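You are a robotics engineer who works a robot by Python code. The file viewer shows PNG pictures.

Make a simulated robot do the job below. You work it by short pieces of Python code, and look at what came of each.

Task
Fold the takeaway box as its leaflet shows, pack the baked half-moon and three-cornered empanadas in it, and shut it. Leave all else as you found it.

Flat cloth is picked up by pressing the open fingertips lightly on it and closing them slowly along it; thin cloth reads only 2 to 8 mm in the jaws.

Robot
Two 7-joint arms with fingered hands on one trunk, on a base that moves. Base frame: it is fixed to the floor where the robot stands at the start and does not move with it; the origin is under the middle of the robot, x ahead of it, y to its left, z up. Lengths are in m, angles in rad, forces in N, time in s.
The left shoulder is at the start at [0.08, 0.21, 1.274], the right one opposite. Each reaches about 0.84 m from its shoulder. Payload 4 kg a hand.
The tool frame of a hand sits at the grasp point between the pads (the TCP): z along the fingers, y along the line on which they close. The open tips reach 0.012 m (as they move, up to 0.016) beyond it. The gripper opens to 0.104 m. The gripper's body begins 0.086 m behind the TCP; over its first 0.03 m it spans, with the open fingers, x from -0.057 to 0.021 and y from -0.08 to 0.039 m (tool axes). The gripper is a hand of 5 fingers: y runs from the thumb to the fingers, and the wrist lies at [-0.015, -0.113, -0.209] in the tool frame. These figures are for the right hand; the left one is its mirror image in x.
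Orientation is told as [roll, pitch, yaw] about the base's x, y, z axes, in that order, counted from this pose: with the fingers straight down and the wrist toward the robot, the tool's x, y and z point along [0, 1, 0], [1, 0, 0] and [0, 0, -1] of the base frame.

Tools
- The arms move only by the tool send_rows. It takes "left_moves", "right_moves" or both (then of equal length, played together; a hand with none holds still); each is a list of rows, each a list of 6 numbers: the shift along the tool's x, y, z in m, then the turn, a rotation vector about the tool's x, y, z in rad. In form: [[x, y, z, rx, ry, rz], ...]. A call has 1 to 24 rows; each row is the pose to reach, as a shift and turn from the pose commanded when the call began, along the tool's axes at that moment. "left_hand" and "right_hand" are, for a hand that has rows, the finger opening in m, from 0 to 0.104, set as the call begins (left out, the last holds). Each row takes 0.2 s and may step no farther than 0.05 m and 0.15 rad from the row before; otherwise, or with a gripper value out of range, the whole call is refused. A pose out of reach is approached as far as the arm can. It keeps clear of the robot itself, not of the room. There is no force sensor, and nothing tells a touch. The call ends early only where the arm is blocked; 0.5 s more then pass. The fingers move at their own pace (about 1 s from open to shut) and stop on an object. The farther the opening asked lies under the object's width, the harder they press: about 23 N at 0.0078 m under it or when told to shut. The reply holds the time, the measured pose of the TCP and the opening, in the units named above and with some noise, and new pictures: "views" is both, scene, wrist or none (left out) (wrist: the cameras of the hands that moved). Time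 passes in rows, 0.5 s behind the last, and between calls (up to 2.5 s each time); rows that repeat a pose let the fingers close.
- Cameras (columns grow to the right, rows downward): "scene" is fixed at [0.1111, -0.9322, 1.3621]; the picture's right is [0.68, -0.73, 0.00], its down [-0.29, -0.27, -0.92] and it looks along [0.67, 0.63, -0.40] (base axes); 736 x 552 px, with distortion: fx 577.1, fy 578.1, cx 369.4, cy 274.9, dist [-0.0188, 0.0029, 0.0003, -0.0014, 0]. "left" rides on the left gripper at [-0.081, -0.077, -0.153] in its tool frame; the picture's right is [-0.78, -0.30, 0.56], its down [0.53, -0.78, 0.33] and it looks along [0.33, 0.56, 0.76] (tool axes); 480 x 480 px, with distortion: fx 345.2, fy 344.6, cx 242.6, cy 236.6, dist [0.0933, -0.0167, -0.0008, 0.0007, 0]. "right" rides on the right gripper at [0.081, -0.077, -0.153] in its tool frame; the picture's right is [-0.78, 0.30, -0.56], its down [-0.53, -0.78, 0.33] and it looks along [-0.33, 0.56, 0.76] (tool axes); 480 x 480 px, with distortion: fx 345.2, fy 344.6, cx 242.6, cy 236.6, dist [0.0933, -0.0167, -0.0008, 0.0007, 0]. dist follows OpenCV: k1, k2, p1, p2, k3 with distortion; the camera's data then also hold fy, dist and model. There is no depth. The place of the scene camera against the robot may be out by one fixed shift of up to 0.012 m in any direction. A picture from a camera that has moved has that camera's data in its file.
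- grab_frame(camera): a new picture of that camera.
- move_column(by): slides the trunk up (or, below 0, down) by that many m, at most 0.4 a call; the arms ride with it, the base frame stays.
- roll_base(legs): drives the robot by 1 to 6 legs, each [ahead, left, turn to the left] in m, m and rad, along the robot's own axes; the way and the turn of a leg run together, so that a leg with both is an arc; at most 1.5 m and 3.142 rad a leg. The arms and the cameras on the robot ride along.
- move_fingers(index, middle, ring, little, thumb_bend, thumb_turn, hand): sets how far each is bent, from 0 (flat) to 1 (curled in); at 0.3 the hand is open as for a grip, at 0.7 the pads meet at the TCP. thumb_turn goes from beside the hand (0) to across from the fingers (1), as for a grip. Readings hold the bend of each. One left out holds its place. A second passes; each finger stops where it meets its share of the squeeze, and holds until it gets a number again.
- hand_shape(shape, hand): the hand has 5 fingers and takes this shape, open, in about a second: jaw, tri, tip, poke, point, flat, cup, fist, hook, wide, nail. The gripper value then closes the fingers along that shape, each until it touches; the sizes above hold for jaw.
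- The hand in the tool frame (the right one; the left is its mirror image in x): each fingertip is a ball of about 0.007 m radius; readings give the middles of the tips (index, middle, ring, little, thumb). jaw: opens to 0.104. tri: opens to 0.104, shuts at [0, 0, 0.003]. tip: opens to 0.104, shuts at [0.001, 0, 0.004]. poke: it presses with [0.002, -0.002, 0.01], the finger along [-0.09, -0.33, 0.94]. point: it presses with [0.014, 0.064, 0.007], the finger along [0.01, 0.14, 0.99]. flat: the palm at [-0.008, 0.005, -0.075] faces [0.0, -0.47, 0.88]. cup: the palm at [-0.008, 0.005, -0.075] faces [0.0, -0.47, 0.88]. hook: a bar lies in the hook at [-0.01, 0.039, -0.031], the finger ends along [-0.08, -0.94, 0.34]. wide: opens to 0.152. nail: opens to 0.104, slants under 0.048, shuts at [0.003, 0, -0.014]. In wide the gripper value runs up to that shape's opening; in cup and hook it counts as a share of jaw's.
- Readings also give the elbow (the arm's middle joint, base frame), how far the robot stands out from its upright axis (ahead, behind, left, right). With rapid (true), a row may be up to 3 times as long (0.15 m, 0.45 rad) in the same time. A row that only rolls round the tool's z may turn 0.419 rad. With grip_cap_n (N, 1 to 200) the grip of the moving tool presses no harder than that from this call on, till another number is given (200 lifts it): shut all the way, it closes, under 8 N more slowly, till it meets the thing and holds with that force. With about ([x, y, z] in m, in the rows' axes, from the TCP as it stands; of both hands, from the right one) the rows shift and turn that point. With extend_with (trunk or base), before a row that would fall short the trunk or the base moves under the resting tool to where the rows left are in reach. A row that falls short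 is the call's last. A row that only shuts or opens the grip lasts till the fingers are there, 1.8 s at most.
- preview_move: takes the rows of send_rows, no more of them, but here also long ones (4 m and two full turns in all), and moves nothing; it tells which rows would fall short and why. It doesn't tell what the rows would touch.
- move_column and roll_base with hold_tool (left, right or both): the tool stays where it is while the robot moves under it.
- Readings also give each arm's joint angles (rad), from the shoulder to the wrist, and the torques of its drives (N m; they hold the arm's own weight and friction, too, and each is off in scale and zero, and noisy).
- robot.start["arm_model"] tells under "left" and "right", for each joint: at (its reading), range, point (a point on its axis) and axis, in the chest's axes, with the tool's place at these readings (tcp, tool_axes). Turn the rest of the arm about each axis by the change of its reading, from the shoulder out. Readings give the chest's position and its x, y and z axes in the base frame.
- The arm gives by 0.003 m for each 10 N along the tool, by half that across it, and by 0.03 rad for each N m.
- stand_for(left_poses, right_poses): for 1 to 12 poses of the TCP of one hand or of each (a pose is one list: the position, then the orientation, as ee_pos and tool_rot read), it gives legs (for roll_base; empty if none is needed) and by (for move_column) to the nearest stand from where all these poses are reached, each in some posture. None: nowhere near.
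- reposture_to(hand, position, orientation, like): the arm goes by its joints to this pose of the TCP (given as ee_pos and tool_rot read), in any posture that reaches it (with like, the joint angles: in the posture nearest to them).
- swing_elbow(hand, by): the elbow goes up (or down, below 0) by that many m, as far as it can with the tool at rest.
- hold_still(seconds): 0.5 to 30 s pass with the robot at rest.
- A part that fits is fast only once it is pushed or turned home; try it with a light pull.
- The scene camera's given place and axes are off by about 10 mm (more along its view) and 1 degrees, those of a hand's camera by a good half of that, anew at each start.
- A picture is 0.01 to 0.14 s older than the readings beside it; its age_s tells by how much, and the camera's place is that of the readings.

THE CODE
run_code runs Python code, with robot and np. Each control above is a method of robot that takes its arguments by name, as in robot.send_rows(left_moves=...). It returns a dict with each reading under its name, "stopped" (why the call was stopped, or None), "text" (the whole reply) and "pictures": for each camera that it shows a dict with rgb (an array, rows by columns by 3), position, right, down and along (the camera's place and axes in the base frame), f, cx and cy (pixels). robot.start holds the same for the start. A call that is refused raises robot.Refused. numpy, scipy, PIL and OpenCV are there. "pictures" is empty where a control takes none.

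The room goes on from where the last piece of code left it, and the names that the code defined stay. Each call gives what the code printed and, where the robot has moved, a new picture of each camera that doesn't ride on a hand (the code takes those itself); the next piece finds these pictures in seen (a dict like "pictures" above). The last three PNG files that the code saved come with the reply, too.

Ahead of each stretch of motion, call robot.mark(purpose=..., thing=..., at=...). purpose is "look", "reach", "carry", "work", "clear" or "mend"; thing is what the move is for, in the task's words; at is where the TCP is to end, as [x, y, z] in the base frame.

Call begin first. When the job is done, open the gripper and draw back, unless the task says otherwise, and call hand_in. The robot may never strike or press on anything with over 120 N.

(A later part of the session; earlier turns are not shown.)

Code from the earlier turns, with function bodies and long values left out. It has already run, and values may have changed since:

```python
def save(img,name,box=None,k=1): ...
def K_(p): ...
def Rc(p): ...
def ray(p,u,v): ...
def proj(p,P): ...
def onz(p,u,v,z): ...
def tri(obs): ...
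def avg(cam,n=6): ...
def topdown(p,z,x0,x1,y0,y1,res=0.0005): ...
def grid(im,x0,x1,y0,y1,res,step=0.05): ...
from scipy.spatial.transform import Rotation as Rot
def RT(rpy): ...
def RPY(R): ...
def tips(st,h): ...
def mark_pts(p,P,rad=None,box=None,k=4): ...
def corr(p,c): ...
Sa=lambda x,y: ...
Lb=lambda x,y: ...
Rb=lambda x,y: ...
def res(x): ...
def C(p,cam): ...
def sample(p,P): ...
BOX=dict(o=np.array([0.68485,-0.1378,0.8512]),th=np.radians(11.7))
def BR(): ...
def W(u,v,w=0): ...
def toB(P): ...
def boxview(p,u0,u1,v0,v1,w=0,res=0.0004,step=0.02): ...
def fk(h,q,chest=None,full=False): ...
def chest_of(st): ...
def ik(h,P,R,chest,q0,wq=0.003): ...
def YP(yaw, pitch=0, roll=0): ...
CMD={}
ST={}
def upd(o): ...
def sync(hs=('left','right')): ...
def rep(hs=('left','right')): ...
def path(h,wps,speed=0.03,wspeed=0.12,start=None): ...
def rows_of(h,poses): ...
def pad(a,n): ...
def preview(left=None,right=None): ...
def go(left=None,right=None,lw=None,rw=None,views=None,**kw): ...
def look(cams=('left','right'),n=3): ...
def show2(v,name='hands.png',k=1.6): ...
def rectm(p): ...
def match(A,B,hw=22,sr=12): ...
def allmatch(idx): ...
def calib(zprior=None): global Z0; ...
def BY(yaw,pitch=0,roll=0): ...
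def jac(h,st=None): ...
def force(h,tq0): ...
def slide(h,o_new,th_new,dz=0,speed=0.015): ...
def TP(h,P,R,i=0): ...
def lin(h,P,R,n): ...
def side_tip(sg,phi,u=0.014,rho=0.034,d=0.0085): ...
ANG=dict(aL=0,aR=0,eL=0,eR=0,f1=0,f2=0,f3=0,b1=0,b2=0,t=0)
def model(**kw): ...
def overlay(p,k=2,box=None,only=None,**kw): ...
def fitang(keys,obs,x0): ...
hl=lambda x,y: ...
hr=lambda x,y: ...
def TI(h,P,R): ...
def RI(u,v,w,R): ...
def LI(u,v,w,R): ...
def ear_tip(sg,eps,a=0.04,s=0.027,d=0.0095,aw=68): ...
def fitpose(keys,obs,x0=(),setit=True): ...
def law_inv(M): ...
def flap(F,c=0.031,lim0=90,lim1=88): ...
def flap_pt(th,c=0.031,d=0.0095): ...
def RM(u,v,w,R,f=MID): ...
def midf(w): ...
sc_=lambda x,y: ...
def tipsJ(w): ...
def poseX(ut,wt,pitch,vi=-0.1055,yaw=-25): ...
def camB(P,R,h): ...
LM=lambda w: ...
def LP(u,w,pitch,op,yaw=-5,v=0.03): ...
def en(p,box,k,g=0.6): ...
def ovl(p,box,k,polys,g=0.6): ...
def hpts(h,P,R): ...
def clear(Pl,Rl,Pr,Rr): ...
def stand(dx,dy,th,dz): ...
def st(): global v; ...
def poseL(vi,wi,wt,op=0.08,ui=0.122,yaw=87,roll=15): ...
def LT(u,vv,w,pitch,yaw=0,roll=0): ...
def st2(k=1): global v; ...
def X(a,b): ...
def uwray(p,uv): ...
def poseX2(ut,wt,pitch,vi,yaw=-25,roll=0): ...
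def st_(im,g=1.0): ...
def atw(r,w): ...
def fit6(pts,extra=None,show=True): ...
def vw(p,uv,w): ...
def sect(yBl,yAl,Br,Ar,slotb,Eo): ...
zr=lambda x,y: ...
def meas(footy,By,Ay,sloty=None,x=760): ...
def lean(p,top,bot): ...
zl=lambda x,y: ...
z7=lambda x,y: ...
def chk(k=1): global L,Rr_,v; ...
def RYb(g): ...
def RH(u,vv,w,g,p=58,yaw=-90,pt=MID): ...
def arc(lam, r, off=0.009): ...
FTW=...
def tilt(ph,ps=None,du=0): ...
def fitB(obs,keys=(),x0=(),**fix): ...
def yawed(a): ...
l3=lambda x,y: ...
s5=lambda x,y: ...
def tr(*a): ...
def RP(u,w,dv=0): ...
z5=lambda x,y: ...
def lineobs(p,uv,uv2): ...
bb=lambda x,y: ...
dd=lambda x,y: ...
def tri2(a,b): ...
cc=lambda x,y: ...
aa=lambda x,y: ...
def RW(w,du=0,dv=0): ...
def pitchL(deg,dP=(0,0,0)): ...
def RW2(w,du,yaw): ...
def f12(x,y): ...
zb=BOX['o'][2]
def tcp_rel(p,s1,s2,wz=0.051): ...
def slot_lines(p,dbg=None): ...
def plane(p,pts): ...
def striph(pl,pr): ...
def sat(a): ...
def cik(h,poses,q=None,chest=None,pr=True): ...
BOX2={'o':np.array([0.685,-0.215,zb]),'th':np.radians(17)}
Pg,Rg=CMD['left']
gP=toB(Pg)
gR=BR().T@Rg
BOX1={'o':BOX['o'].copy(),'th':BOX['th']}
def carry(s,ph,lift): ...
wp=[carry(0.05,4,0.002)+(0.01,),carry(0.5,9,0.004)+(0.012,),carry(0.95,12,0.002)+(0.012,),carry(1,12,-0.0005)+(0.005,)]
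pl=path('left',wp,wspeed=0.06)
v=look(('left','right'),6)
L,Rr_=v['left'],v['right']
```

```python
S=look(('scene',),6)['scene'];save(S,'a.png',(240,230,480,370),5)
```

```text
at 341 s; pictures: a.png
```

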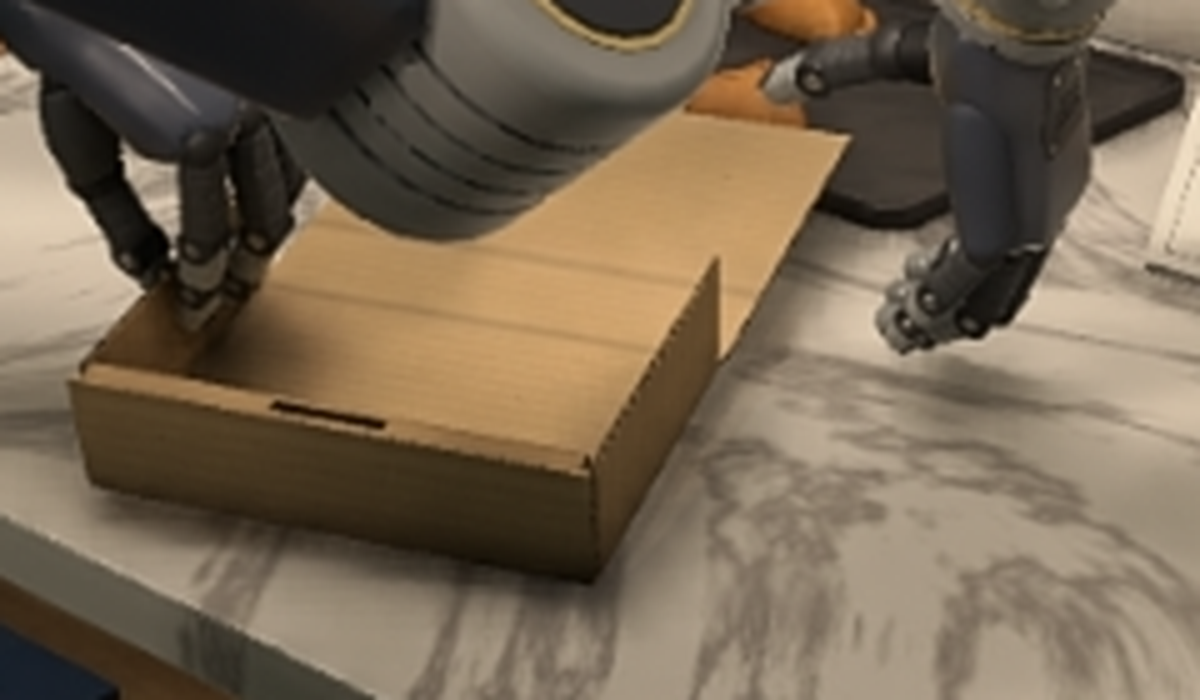

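```python
ss=lambda x,y:(240+x/5-.5,230+y/5-.5)
ANG.update(aL=90,aR=90,f1=84.5,b1=0,b2=0,t=0)
ob=[(L,'wallL',0,hl(630,352)),(L,'wallL',1,hl(566,290)),(L,'wallR',1,hl(344,60)),(L,'front',2,hl(353,47)),(Rr_,'lid',2,hr(851,341)),
    (S,'front',1,ss(597,581)),(S,'wallR',2,ss(718,256)),(S,'lid',2,ss(851,136)),(S,'front',0,ss(92,484))]
o_,R_=fitB(ob,['b1'],[0])
M=model()
for n,i in(('front',0),('front',1),('base',2),('base',3),('lid',1),('lid',2),('lid',3)): print(n,i,toB(o_+R_@M[n][i]).round(4))
print(toB(tips(ST,'right')).round(4))
```

```text
shift [ 0.0121 -0.0072  0.0025] yaw,pitch,roll [ 7.1 -6.9  1.7] {'b1': np.float64(0.5)} [-0.1 -0.2  0.   0.  -0.3 -0.   0.1 -0.2 -0.5 -0.7 -0.4  0.7 -0.9  0.3 -0.5  0.4 -0.9  0.4]
front 0 [-0.0003  0.0895  0.0053]
front 1 [ 0.0245 -0.1039 -0.0003]
base 2 [ 0.1656 -0.0848  0.017 ]
base 3 [0.1412 0.1056 0.0226]
lid 1 [ 0.2161 -0.0805  0.0231]
lid 2 [ 0.3531 -0.0634  0.0398]
lid 3 [0.3281 0.1309 0.0455]
[[ 0.242  -0.1402  0.0392]
 [ 0.2254 -0.1381  0.0342]
 [ 0.2101 -0.1411  0.0297]
 [ 0.1911 -0.1518  0.0324]
 [ 0.2169 -0.0904  0.1163]]
at 341 s; pictures: none, as the robot has not moved
```

```python
P0,Rl=CMD['left'];fe=o_+R_@np.array([0,0.096,0]);axv=R_[:,1]
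def more(s,dph=9,dyaw=-7):
    R1=Rot.from_rotvec(-axv*np.radians(dph*s)).as_matrix();P=fe+R1@(P0-fe)-np.array([0,0,0.004*s])
    return P,Rot.from_euler('z',dyaw*s,degrees=True).as_matrix()@R1@Rl
pl=[CMD['left'],CMD['left']]+[more(s) for s in (0.25,0.55,0.85,1)]
robot.mark(purpose='carry',thing='takeaway box',at=pl[-1][0].tolist())
go(left=pl,grip_cap_n=200)
v=look(('left','right','scene'),5);L,Rr_,S=v['left'],v['right'],v['scene'];show2(v);save(S,'a.png',(240,230,480,370),5)
```

```text
at 342 s; pictures: scene, hands.png, a.png
```

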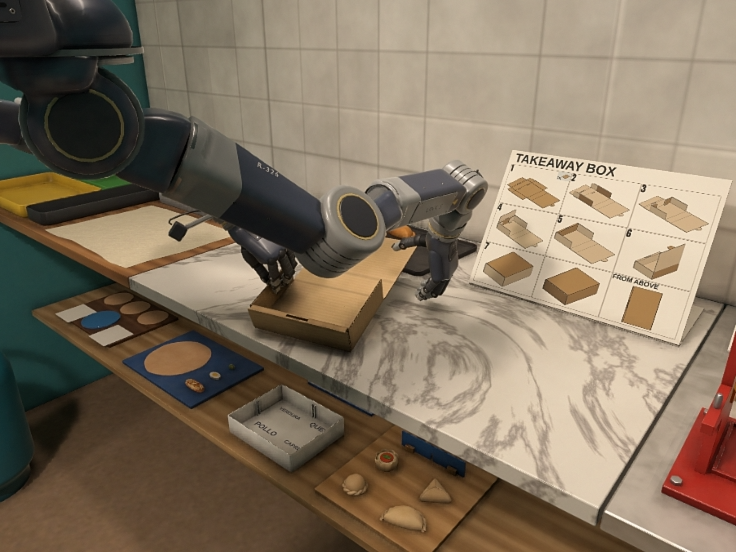

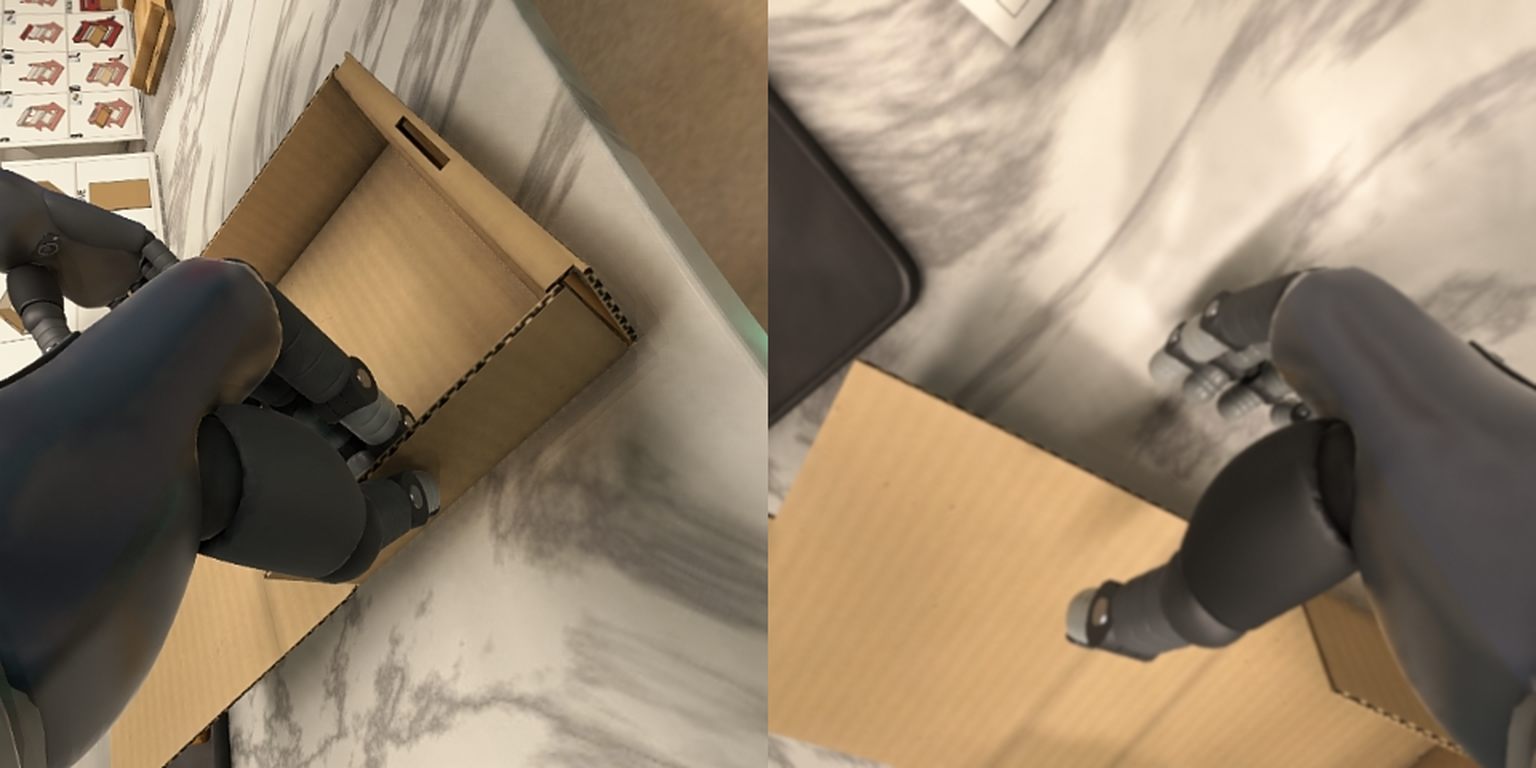

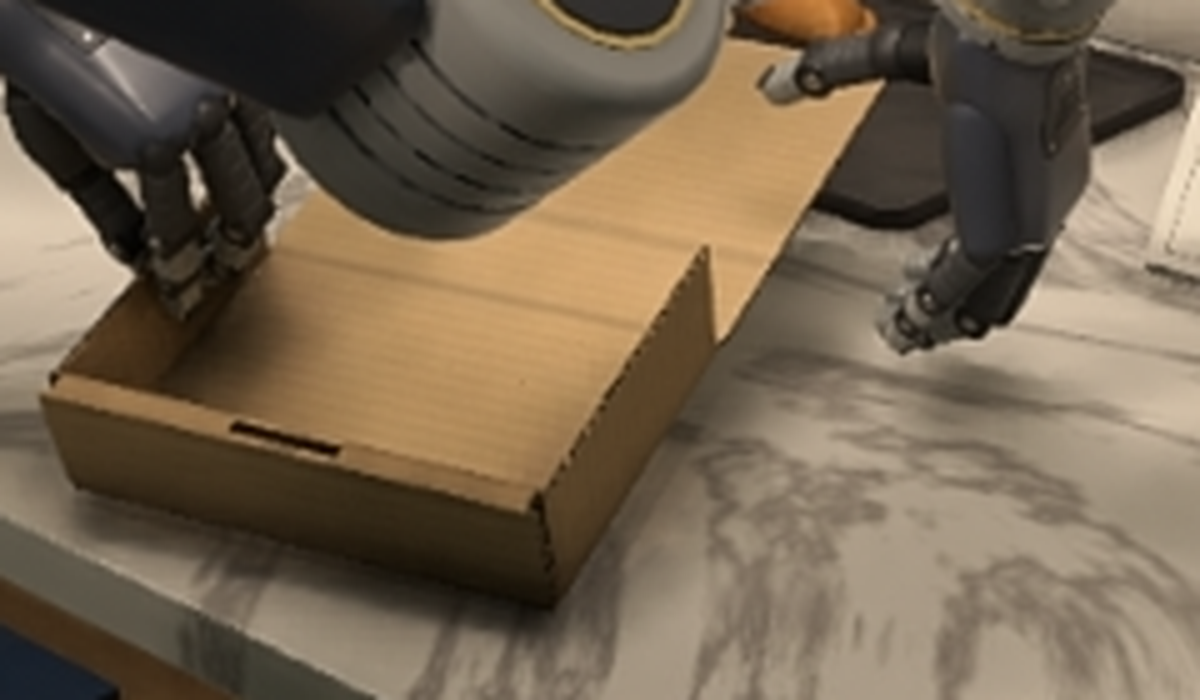

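```python
ob=[(L,'wallL',0,hl(630,344)),(L,'wallL',1,hl(562,284)),(L,'wallR',1,hl(338,65)),(L,'front',2,hl(347,52)),(Rr_,'lid',2,hr(857,360)),(Rr_,'wallR',2,hr(1335,693)),
    (S,'front',1,ss(552,606)),(S,'wallR',2,ss(706,244)),(S,'front',0,ss(78,488))]
o_,R_=fitB(ob,['b1'],[0])
yaw=np.arctan2(-R_[0,1],R_[1,1]);BOX['o']=np.array([o_[0],o_[1],zb]);BOX['th']=yaw;print(BOX,np.degrees(yaw))
M=model()
for n,i in(('front',0),('front',1),('base',2),('base',3),('lid',1),('lid',2),('lid',3)): print(n,i,toB(o_+R_@M[n][i]).round(4))
print(toB(tips(ST,'right')).round(4),toB(tips(ST,'left')).round(4))
Rin=RH(0.228,-0.05,0.034,17,58,-96);print(toB(Rin[0]+FTW@Rin[1].T).round(4))
```

```text
shift [ 0.0015 -0.0004  0.0025] yaw,pitch,roll [  0.7 -15.7   1.5] {'b1': np.float64(-0.3)} [-0.6  1.   1.3 -1.1  0.6 -2.   0.9 -2.1 -2.  -2.2 -1.4 -1.1 -0.2  0.4 -1.1 -0.3 -1.6 -1. ]
{'o': array([ 0.6866, -0.2149,  0.8519]), 'th': np.float64(0.31675563715316163)} 18.148761145853456
front 0 [0.     0.0975 0.005 ]
front 1 [-0.     -0.0975  0.0001]
base 2 [ 0.1382 -0.0969  0.0389]
base 3 [0.1382 0.095  0.0438]
lid 1 [ 0.1873 -0.0993  0.0527]
lid 2 [ 0.3211 -0.1002  0.0902]
lid 3 [0.3211 0.0957 0.0952]
[[ 0.2376 -0.1444  0.0393]
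 [ 0.221  -0.142   0.0343]
 [ 0.2056 -0.1448  0.0298]
 [ 0.1865 -0.1551  0.0325]
 [ 0.2135 -0.0942  0.1164]] [[0.0662 0.09   0.0536]
 [0.0818 0.088  0.0606]
 [0.0962 0.0886 0.0693]
 [0.1064 0.0831 0.0854]
 [0.0722 0.1003 0.0563]]
[[ 0.2445 -0.051   0.0396]
 [ 0.2278 -0.05    0.0342]
 [ 0.2125 -0.0529  0.0298]
 [ 0.1933 -0.0617  0.0338]
 [ 0.219  -0.0018  0.1157]]
at 342 s; pictures: none, as the robot has not moved
```

```python
Rin=RH(0.230,-0.05,0.047,17,58,-96)
pr=path('right',[(RH(0.226,-0.115,0.042,17,58,-96)[0],Rin[1],0.015),Rin+(0.018,)])
robot.mark(purpose='reach',thing='lid of the takeaway box',at=Rin[0].tolist())
go(right=pr)
P0,Rl=CMD['left'];R1=RYb(-2.0);pv=W(0,0,0)
low=(pv+R1@(P0-pv)-np.array([0,0,0.003]),R1@Rl)
Lpin=(W(0.063,0.075,0.009),BY(-90,4))
robot.mark(purpose='work',thing='floor of the takeaway box',at=Lpin[0].tolist())
go(left=path('left',[low+(0.004,)]))
go(left=[low,low]+path('left',[(W(0.066,0.08,0.040),RYb(10)@BY(-92,4),0.008),(W(0.064,0.076,0.022),RYb(3)@BY(-90,4),0.008),Lpin+(0.005,)],wspeed=0.06),lw=0.10)
v=look(('left','right','scene'),5);L,Rr_,S=v['left'],v['right'],v['scene'];show2(v);save(S,'a.png',(240,210,480,370),5);rep()
print(toB(tips(ST,'right')).round(4),toB(tips(ST,'left')).round(4))
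```

```text
left pos [ 0.7236 -0.1262  0.8671] box [0.0628 0.0728 0.0152] err mm [ 0.5 -2.2  6.2] rot err [-0.021 -0.011 -0.001] w 0.0953 
   bend [0.33, 0.33, 0.32, 0.32, 0.34, 0.98] q [-0.021, 1.185, -1.644, 0.904, 1.724, -0.798, -0.78] tq [-0.65, 9.64, 1.99, 0.66, -0.29, -0.02, -0.05]
right pos [ 0.9125 -0.1701  0.9466] box [ 0.2287 -0.0278  0.0947] err mm [-2.2  1.4  3.7] rot err [ 0.    -0.004  0.003] w 0.0809 
   bend [0.39, 0.39, 0.39, 0.39, 0.39, 0.99] q [0.571, 1.031, -0.859, 0.799, 1.098, -1.307, 1.534] tq [-0.69, 15.87, 3.54, 4.69, 0.49, 0.54, -0.12]
[[ 0.245  -0.0502  0.0559]
 [ 0.2284 -0.048   0.0509]
 [ 0.213  -0.051   0.0464]
 [ 0.1942 -0.0614  0.0501]
 [ 0.2202 -0.0006  0.1332]] [[0.0566 0.0186 0.0089]
 [0.0743 0.017  0.0099]
 [0.0897 0.0157 0.0128]
 [0.1055 0.0165 0.0312]
 [0.0627 0.1306 0.0158]]
at 352 s; pictures: scene, hands.png, a.png
```

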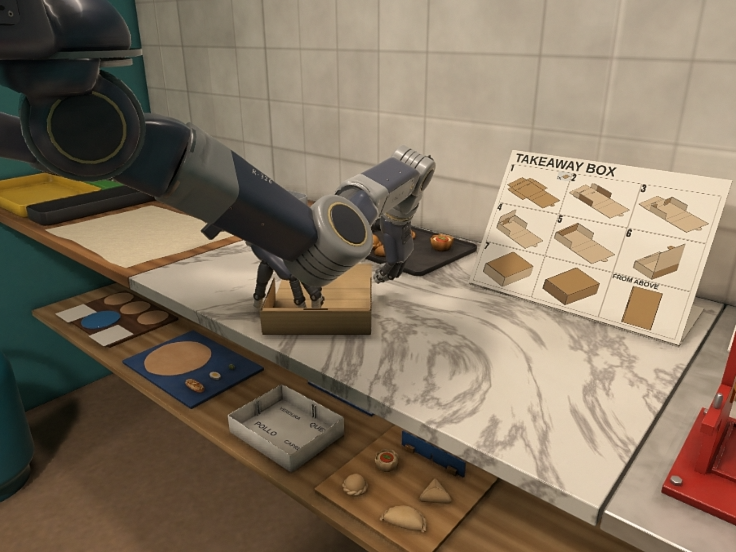

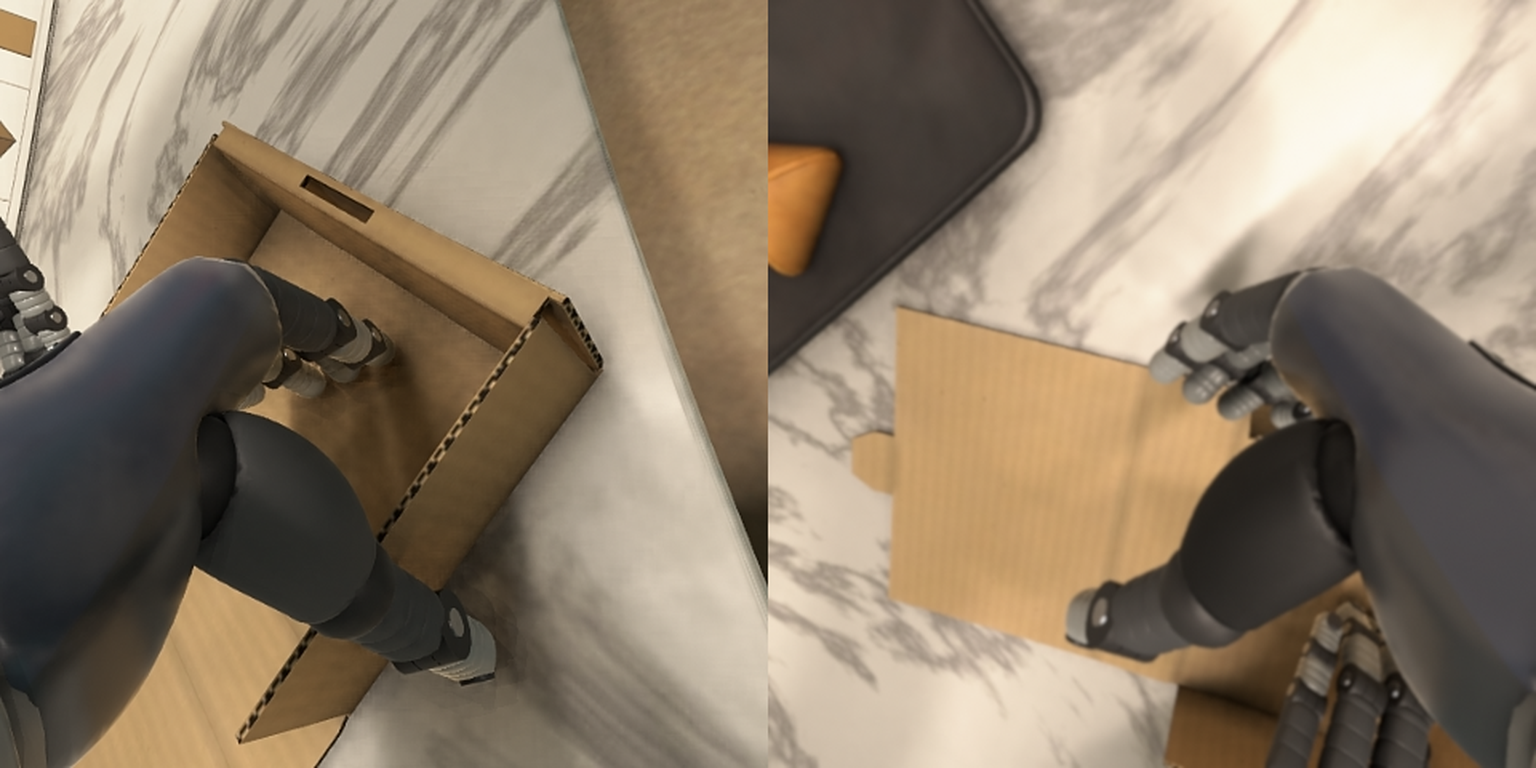

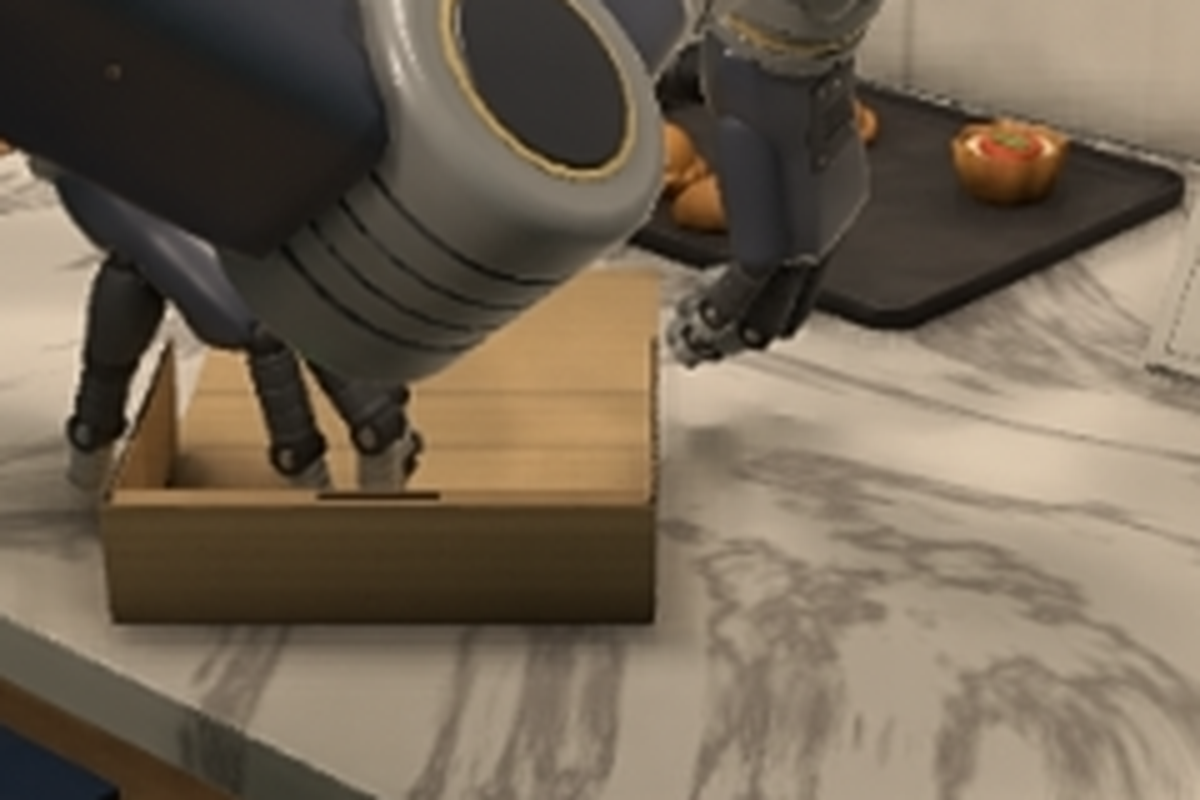

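```python
BOX['th']=np.radians(42);BOX['o']=np.array([0.735,-0.215,zb]);ANG.update(aL=90,aR=90,f1=84.5,b1=0,b2=0,t=0)
s2=lambda x,y:(240+x/5-.5,210+y/5-.5)
fitpose(['b1'],[(L,'wallL',0,hl(595,372)),(L,'wallL',1,hl(544,314)),(L,'wallR',1,hl(217,134)),(L,'wallL',2,hl(238,743)),(Rr_,'lid',2,hr(897,308)),(Rr_,'lid',3,hr(891,598)),(S,'front',1,s2(654,622)),(S,'front',0,s2(114,622))],x0=(0,))
print(toB(tips(ST,'right')).round(4),toB(tips(ST,'left')).round(4),toB(ST['left_ee_pos']))
save(np.hstack([overlay(L,1.6),overlay(Rr_,1.6)]),'b.png')
```

```text
o [ 0.7196 -0.2211  0.8519] th 42.75 {'b1': np.float64(-0.1)} [ 0.7 -0.  -0.3 -0.4 -0.9 -0.2  0.5  0.6 -0.2 -1.3 -0.   0.1  0.5 -0.2 -0.6  0. ]
[[ 0.1818 -0.1207  0.0559]
 [ 0.1676 -0.1118  0.0509]
 [ 0.1524 -0.1081  0.0464]
 [ 0.1309 -0.1096  0.0501]
 [ 0.1798 -0.0652  0.1332]] [[ 0.0391  0.0204  0.0089]
 [ 0.0545  0.0115  0.0099]
 [ 0.068   0.0039  0.0128]
 [ 0.0827 -0.0019  0.0312]
 [ 0.0913  0.1196  0.0158]] [0.0673 0.067  0.0152]
at 352 s; pictures: b.png
```

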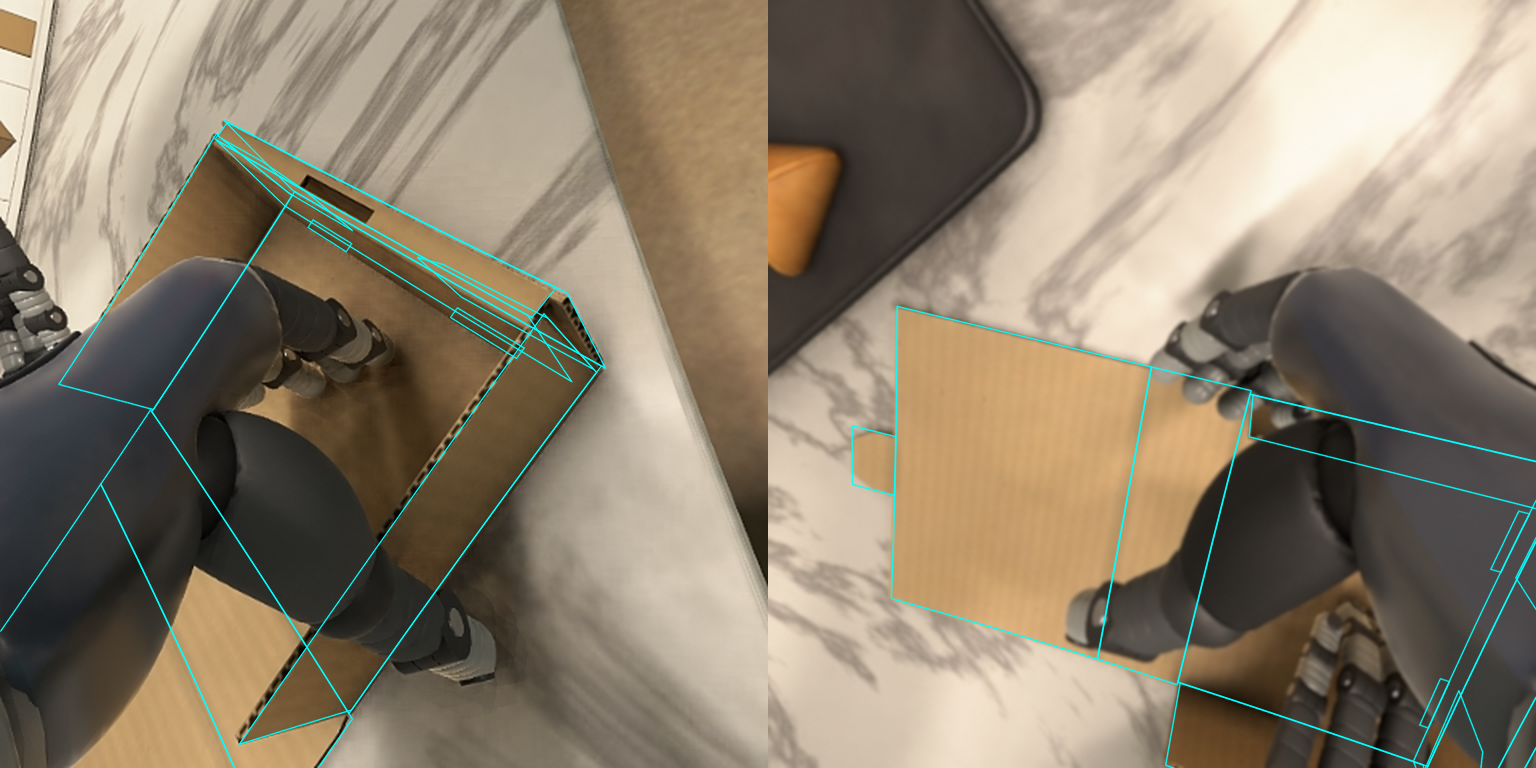

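```python
BOX1={'o':BOX['o'].copy(),'th':BOX['th']}
BOX2={'o':np.array([0.678,-0.232,zb]),'th':np.radians(14)}
BOX.update(BOX2)
Z=np.zeros(3)
def onlid(ph,lam,r,vv,p,yaw,dg=0,off=0):
    """TCP on the lid: base tilted by ph about its front edge, lid at lam (from the counter), r from the back crease"""
    a=np.radians(ph);l=np.radians(lam)
    u=0.1435*np.cos(a)+r*np.cos(l)+off*np.sin(l);w=0.1435*np.sin(a)+r*np.sin(l)-off*np.cos(l)
    return RH(u,vv,w,lam+dg,p,yaw,pt=Z)
seq=[onlid(17,17,0.092,-0.135,72,-104),onlid(17,17,0.092,-0.062,72,-104),onlid(0,38,0.092,-0.062,74,-102),onlid(0,60,0.10,-0.062,76,-98),onlid(0,80,0.11,-0.062,78,-92),onlid(0,97,0.115,-0.062,80,-88)]
cik('right',seq)
HP=np.array([[x,y,z] for x in (0.014,-0.035) for y,z in((0.04,0.005),(0.052,-0.025),(0.058,-0.05),(0.045,-0.085))])
for P,R in seq: print(toB(P+HP@R.T)[:,2].min().round(4),toB(P+R@[-0.015,-0.113,-0.209]).round(3),clear(W(0.063,0.075,0.009),BY(-90,4),P,R))
BOX.update(BOX1)
```

```text
right [ 0.929 -0.309  0.921] err 0.0000 [ 0.69  1.08 -0.64  0.33  1.33 -1.32  1.08]
right [ 0.912 -0.238  0.921] err 0.0000 [ 0.7   0.92 -0.69  0.67  1.26 -1.28  1.33]
right [ 0.903 -0.24   0.909] err 0.0000 [ 0.76  0.73 -0.59  0.76  1.38 -1.1   0.88]
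right [ 0.881 -0.245  0.939] err 0.0000 [ 0.81  0.6  -0.48  0.85  1.56 -1.11  0.41]
right [ 0.851 -0.253  0.96 ] err 0.0000 [ 0.84  0.52 -0.39  0.88  1.72 -1.21 -0.03]
right [ 0.819 -0.261  0.966] err 0.0000 [ 0.85  0.47 -0.32  0.85  1.85 -1.35 -0.39]
0.0162 [ 0.123 -0.29   0.218] (np.float64(0.199), 4, 5)
0.0162 [ 0.123 -0.217  0.218] (np.float64(0.141), 4, 2)
-0.0057 [ 0.074 -0.225  0.157] (np.float64(0.122), 4, 5)
0.027 [ 0.035 -0.234  0.133] (np.float64(0.111), 4, 5)
0.0637 [ 0.007 -0.242  0.114] (np.float64(0.104), 4, 5)
0.0844 [-0.016 -0.249  0.088] (np.float64(0.101), 4, 5)
at 352 s; pictures: none, as the robot has not moved
```

```python
BOX.update(BOX2);pre=onlid(17,17,0.092,-0.135,64,-104);BOX.update(BOX1)
Lg=(W(0.094,0.097,0.031),BY(-90,0))
pl=path('left',[(W(0.075,0.08,0.028),BY(-106,2),0.012),Lg+(0.012,)],wspeed=0.1)
pr=path('right',[pre+(0.022,)],wspeed=0.08)
print(len(pl),len(pr));preview(pl,pr)
robot.mark(purpose='mend',thing='left side wall of the takeaway box',at=Lg[0].tolist())
go(pl,pr,lw=0.07,rw=0.05)
go(left=[CMD['left']],lw=0.0,grip_cap_n=200)
v=look(('left','right','scene'),5);L,Rr_,S=v['left'],v['right'],v['scene'];show2(v);rep()
```

```text
5 7
left 5 every row is in reach
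left fingertips at the last pose, as now bent (base frame): [[0.754, -0.131, 0.879], [0.768, -0.121, 0.88], [0.78, -0.111, 0.883], [0.791, -0.099, 0.901], [0.682, -0.045, 0.881]]
right 7 every row is in reach
right fingertips at the last pose, as now bent (base frame): [[0.947, -0.32, 0.881], [0.931, -0.32, 0.876], [0.915, -0.324, 0.872], [0.898, -0.338, 0.873], [0.916, -0.286, 0.964]]
left pos [ 0.721  -0.0876  0.8835] box [0.0916 0.0971 0.0316] err mm [-1.8 -1.5  0.6] rot err [-0.006  0.002 -0.   ] w 0.0 
   bend [0.69, 0.71, 0.72, 0.72, 0.7, 1.0] q [0.176, 1.283, -1.861, 1.227, 1.36, -0.559, 0.038] tq [-0.23, 12.9, 5.48, 1.12, -0.08, 0.91, 0.01]
right pos [ 0.9292 -0.3088  0.9228] box [ 0.0944 -0.2066  0.0709] err mm [ 0.  -0.3  2. ] rot err [-0.003 -0.006  0.009] w 0.0498 
   bend [0.51, 0.51, 0.5, 0.51, 0.51, 1.0] q [0.763, 1.016, -0.742, 0.595, 1.208, -1.297, 1.286] tq [-0.5, 15.76, 3.01, 5.41, 0.77, 0.31, -0.07]
at 358 s; pictures: scene, hands.png
```

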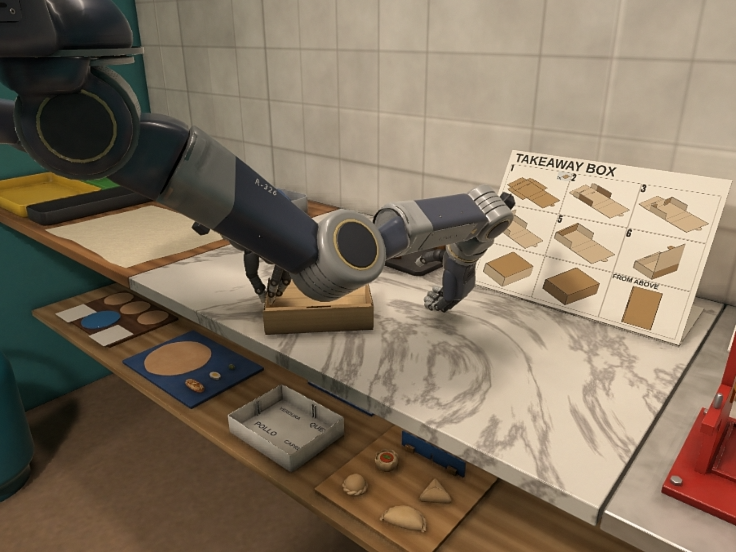

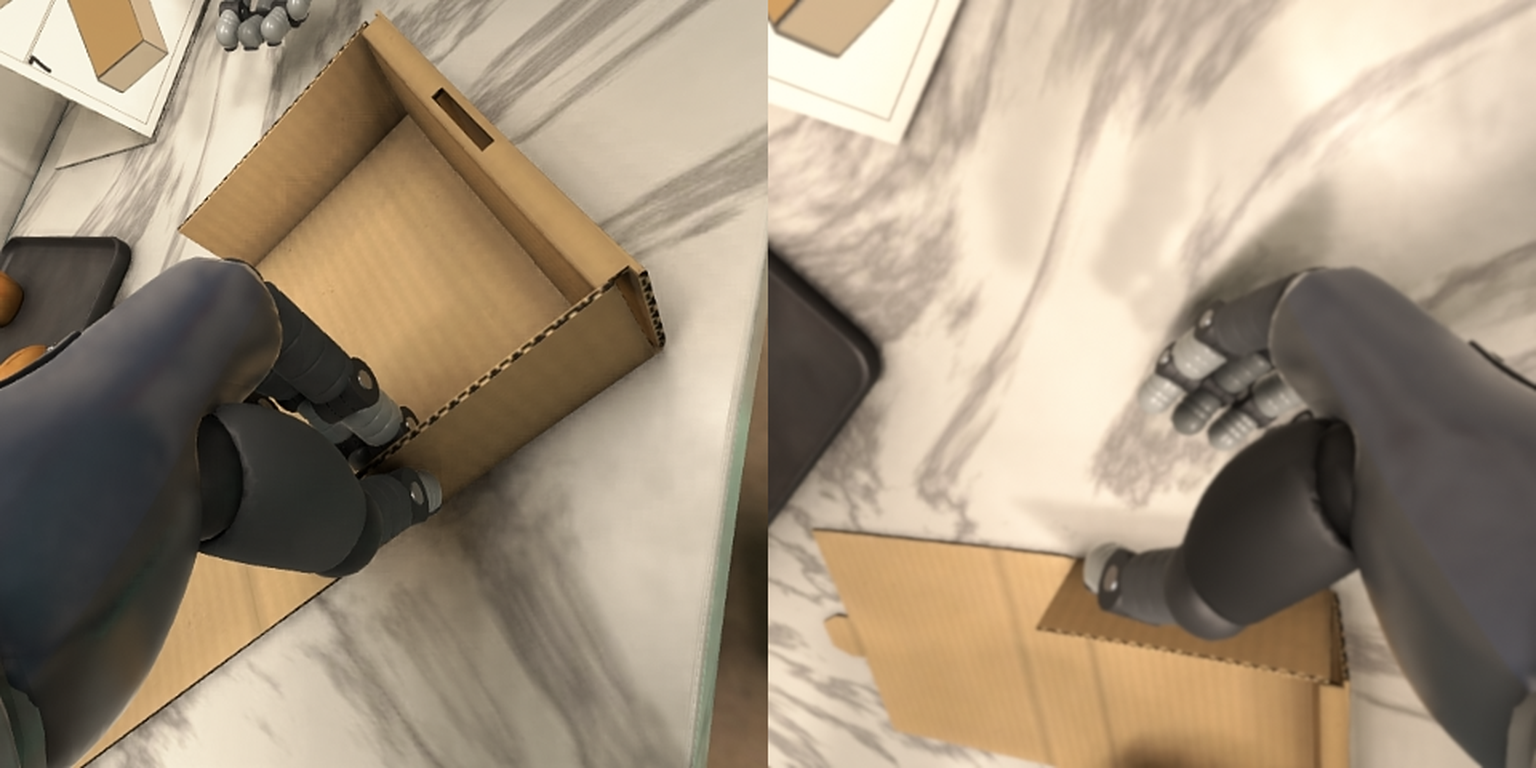

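```python
Pg,Rg=CMD['left'];gP=toB(Pg);gR=BR().T@Rg
wp=[carry(0.03,7,0.002)+(0.01,),carry(0.45,16,0.004)+(0.014,),carry(0.93,19,0.002)+(0.014,),carry(1,19,-0.002)+(0.005,)]
pl=path('left',wp,wspeed=0.07);print(len(pl))
robot.mark(purpose='carry',thing='takeaway box',at=pl[-1][0].tolist())
go(left=pl)
v=look(('left','right','scene'),5);L,Rr_,S=v['left'],v['right'],v['scene'];show2(v);save(S,'a.png',(240,230,480,370),5)
```

```text
11
at 360 s; pictures: scene, hands.png, a.png
```

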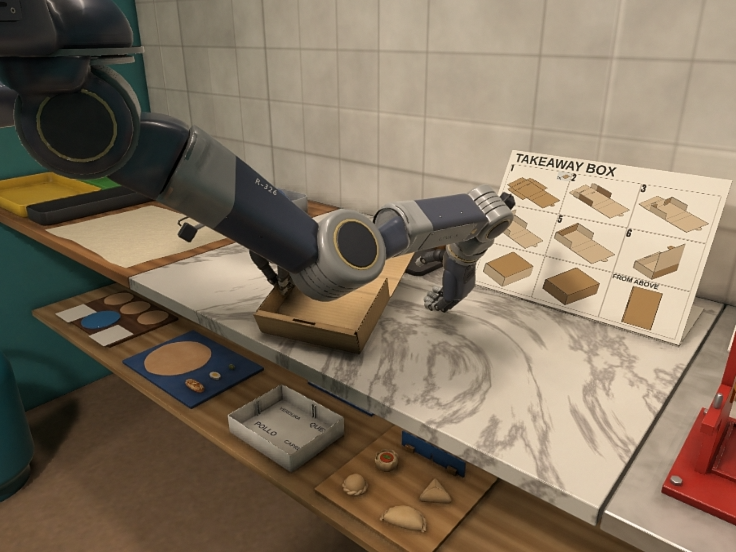

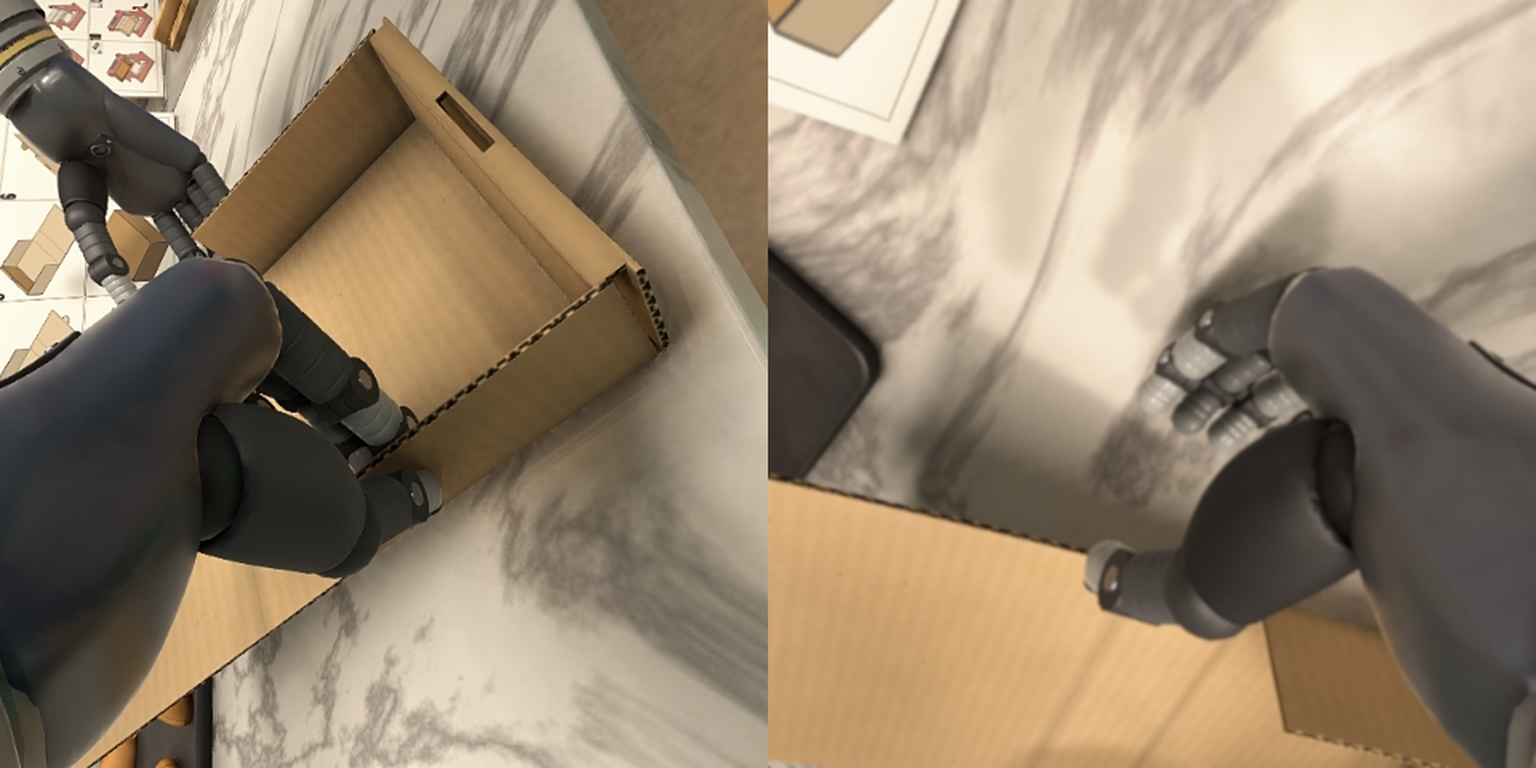

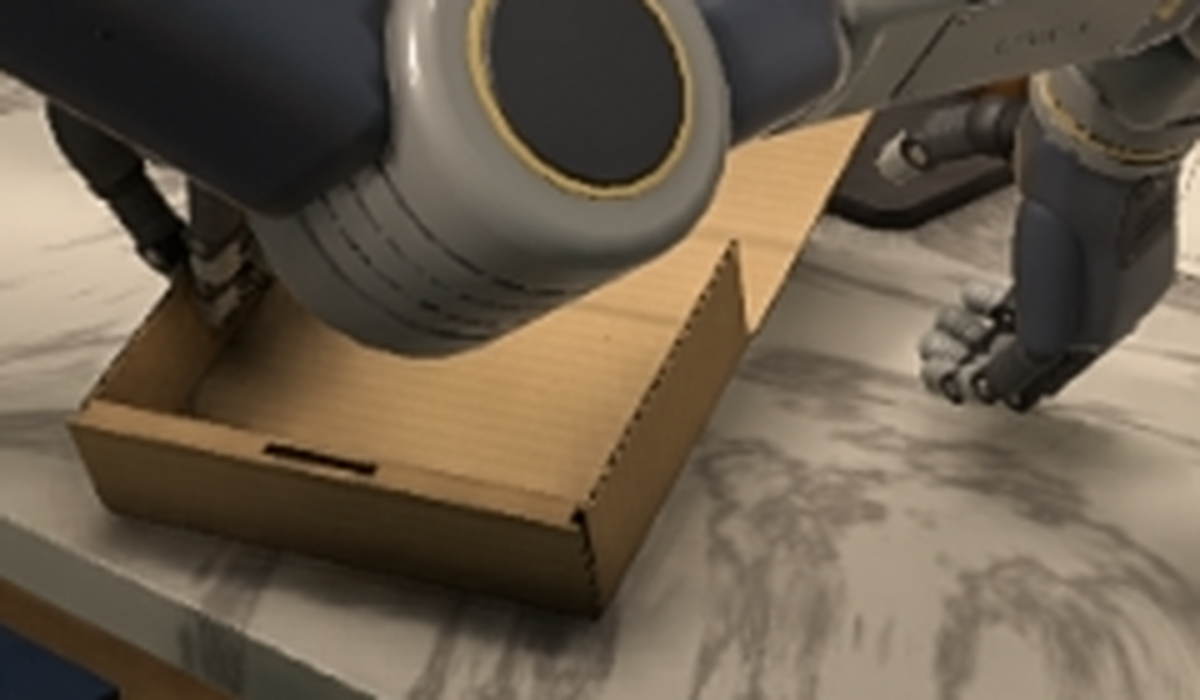

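```python
ob=[(L,'wallL',0,hl(660,351)),(L,'wallL',1,hl(614,282)),(L,'wallR',1,hl(376,28)),(L,'front',2,hl(385,18)),(L,'wallR',2,hl(194,235)),(Rr_,'wallR',2,hr(1285,733)),
    (S,'front',1,ss(598,617)),(S,'wallR',2,ss(734,238)),(S,'front',0,ss(108,511))]
o_,R_=fitB(ob)
yaw=np.arctan2(-R_[0,1],R_[1,1]);BOX['o']=np.array([o_[0],o_[1],zb]);BOX['th']=yaw;print(BOX,np.degrees(yaw))
M=model()
for n,i in(('front',0),('front',1),('base',2),('base',3),('lid',1),('lid',2),('lid',3)): print(n,i,toB(o_+R_@M[n][i]).round(4))
print(toB(tips(ST,'right')).round(4),toB(ST['left_ee_pos']).round(4))
e=[proj(C(Rr_,'right'),o_+R_@np.array([u,-0.098,0]))[0]*1.6+[768,0] for u in(0.2,0.25,0.3)];print(e)
print(toB(o_+R_@np.array([0.2355,-0.06,0])))
```

```text
shift [ 0.0098 -0.0044  0.    ] yaw,pitch,roll [  5.  -18.1  -0.2] {} [-1.2  0.1  0.5 -0.2  0.3  0.   1.6 -1.8 -1.7 -0.2 -1.8 -0.6 -0.1  1.2 -0.7  0.8 -0.5  0.2]
{'o': array([ 0.6886, -0.2339,  0.8519]), 'th': np.float64(0.3303413881505015)} 18.92716733951668
front 0 [ 0.      0.0975 -0.0003]
front 1 [-0.     -0.0975  0.0003]
base 2 [ 0.1364 -0.0959  0.0449]
base 3 [0.1364 0.0961 0.0443]
lid 1 [ 0.1849 -0.0978  0.0607]
lid 2 [ 0.3171 -0.0977  0.1036]
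lid 3 [0.3171 0.0983 0.103 ]
[[ 0.2143 -0.1616  0.0429]
 [ 0.1995 -0.1557  0.0379]
 [ 0.1831 -0.1546  0.033 ]
 [ 0.1649 -0.1614  0.0315]
 [ 0.2002 -0.1313  0.0995]] [0.0761 0.0938 0.0592]
[array([1128.5713,  563.2531]), array([1005.1498,  532.5627]), array([865.4552, 499.6696])]
[ 0.2238 -0.0598  0.0734]
at 360 s; pictures: none, as the robot has not moved
```

```python
Rin=onlid(18.1,18.1,0.092,-0.060,72,-104)
pr=path('right',[onlid(18.1,18.1,0.092,-0.11,68,-104)+(0.018,),Rin+(0.016,)],wspeed=0.06)
robot.mark(purpose='reach',thing='lid of the takeaway box',at=Rin[0].tolist())
go(right=pr)
go(right=[Rin],rw=0.0,grip_cap_n=10)
v=look(('left','right','scene'),5);L,Rr_,S=v['left'],v['right'],v['scene'];show2(v);rep();print(toB(tips(ST,'right')).round(4))
```

```text
left pos [ 0.7302 -0.1201  0.9112] box [0.0763 0.0941 0.0593] err mm [-0.1 -1.1  1.2] rot err [-0.005  0.003 -0.007] w 0.0 
   bend [0.69, 0.71, 0.71, 0.73, 0.69, 1.0] q [0.089, 1.408, -1.95, 1.262, 1.508, -0.445, -0.496] tq [-0.42, 13.43, 5.92, 0.44, -0.05, 1.14, 0.02]
right pos [ 0.9198 -0.2172  0.9248] box [ 0.2241 -0.0592  0.0729] err mm [ 0.   0.8 -0.3] rot err [ 0.002 -0.003  0.01 ] w 0.0012 
   bend [0.7, 0.71, 0.71, 0.71, 0.67, 1.0] q [0.623, 0.991, -0.702, 0.55, 1.326, -1.285, 1.215] tq [-0.59, 15.21, 2.76, 6.02, 1.03, 0.14, -0.04]
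[[ 0.2322 -0.0576  0.0713]
 [ 0.2161 -0.0556  0.0633]
 [ 0.1989 -0.0517  0.0629]
 [ 0.1811 -0.0618  0.0596]
 [ 0.2237 -0.0539  0.0838]]
at 364 s; pictures: scene, hands.png
```

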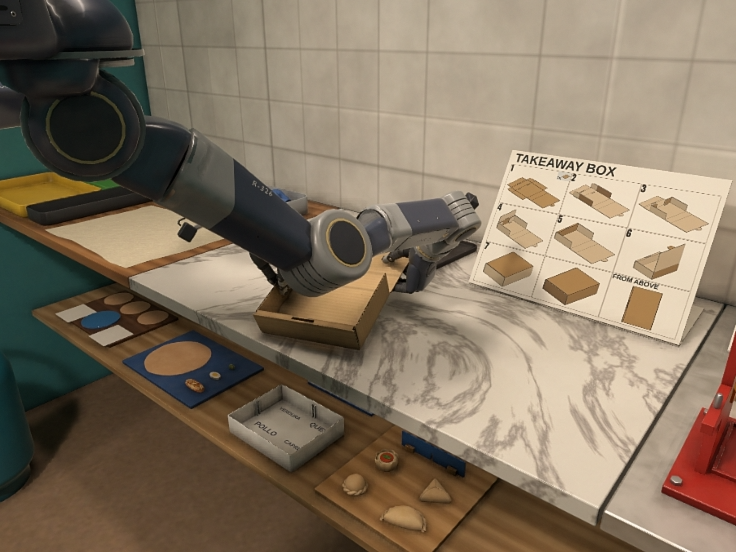

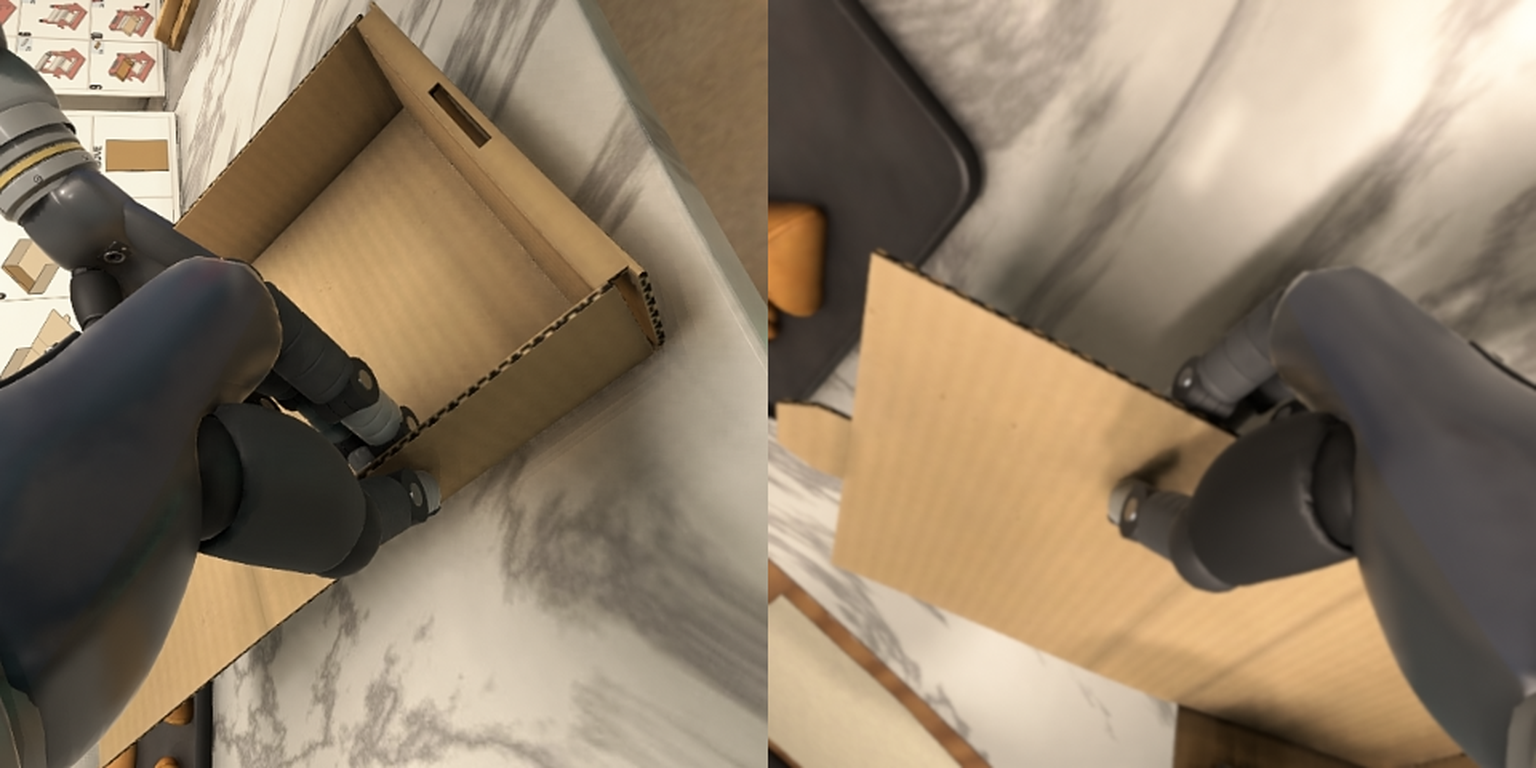

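```python
Lp0=(W(0.063,0.075,0.0155),BY(-90,4))
hov=tilt(18.5,(W(0.063,0.078,0.026),BY(-90,4)))
robot.mark(purpose='reach',thing='floor of the takeaway box',at=hov[0].tolist())
go(left=[CMD['left']]*2+path('left',[hov+(0.007,)],wspeed=0.05),lw=0.10)
v=look(('left','right','scene'),5);L,Rr_,S=v['left'],v['right'],v['scene'];show2(v);save(S,'a.png',(240,230,480,370),5)
```

```text
at 368 s; pictures: scene, hands.png, a.png
```

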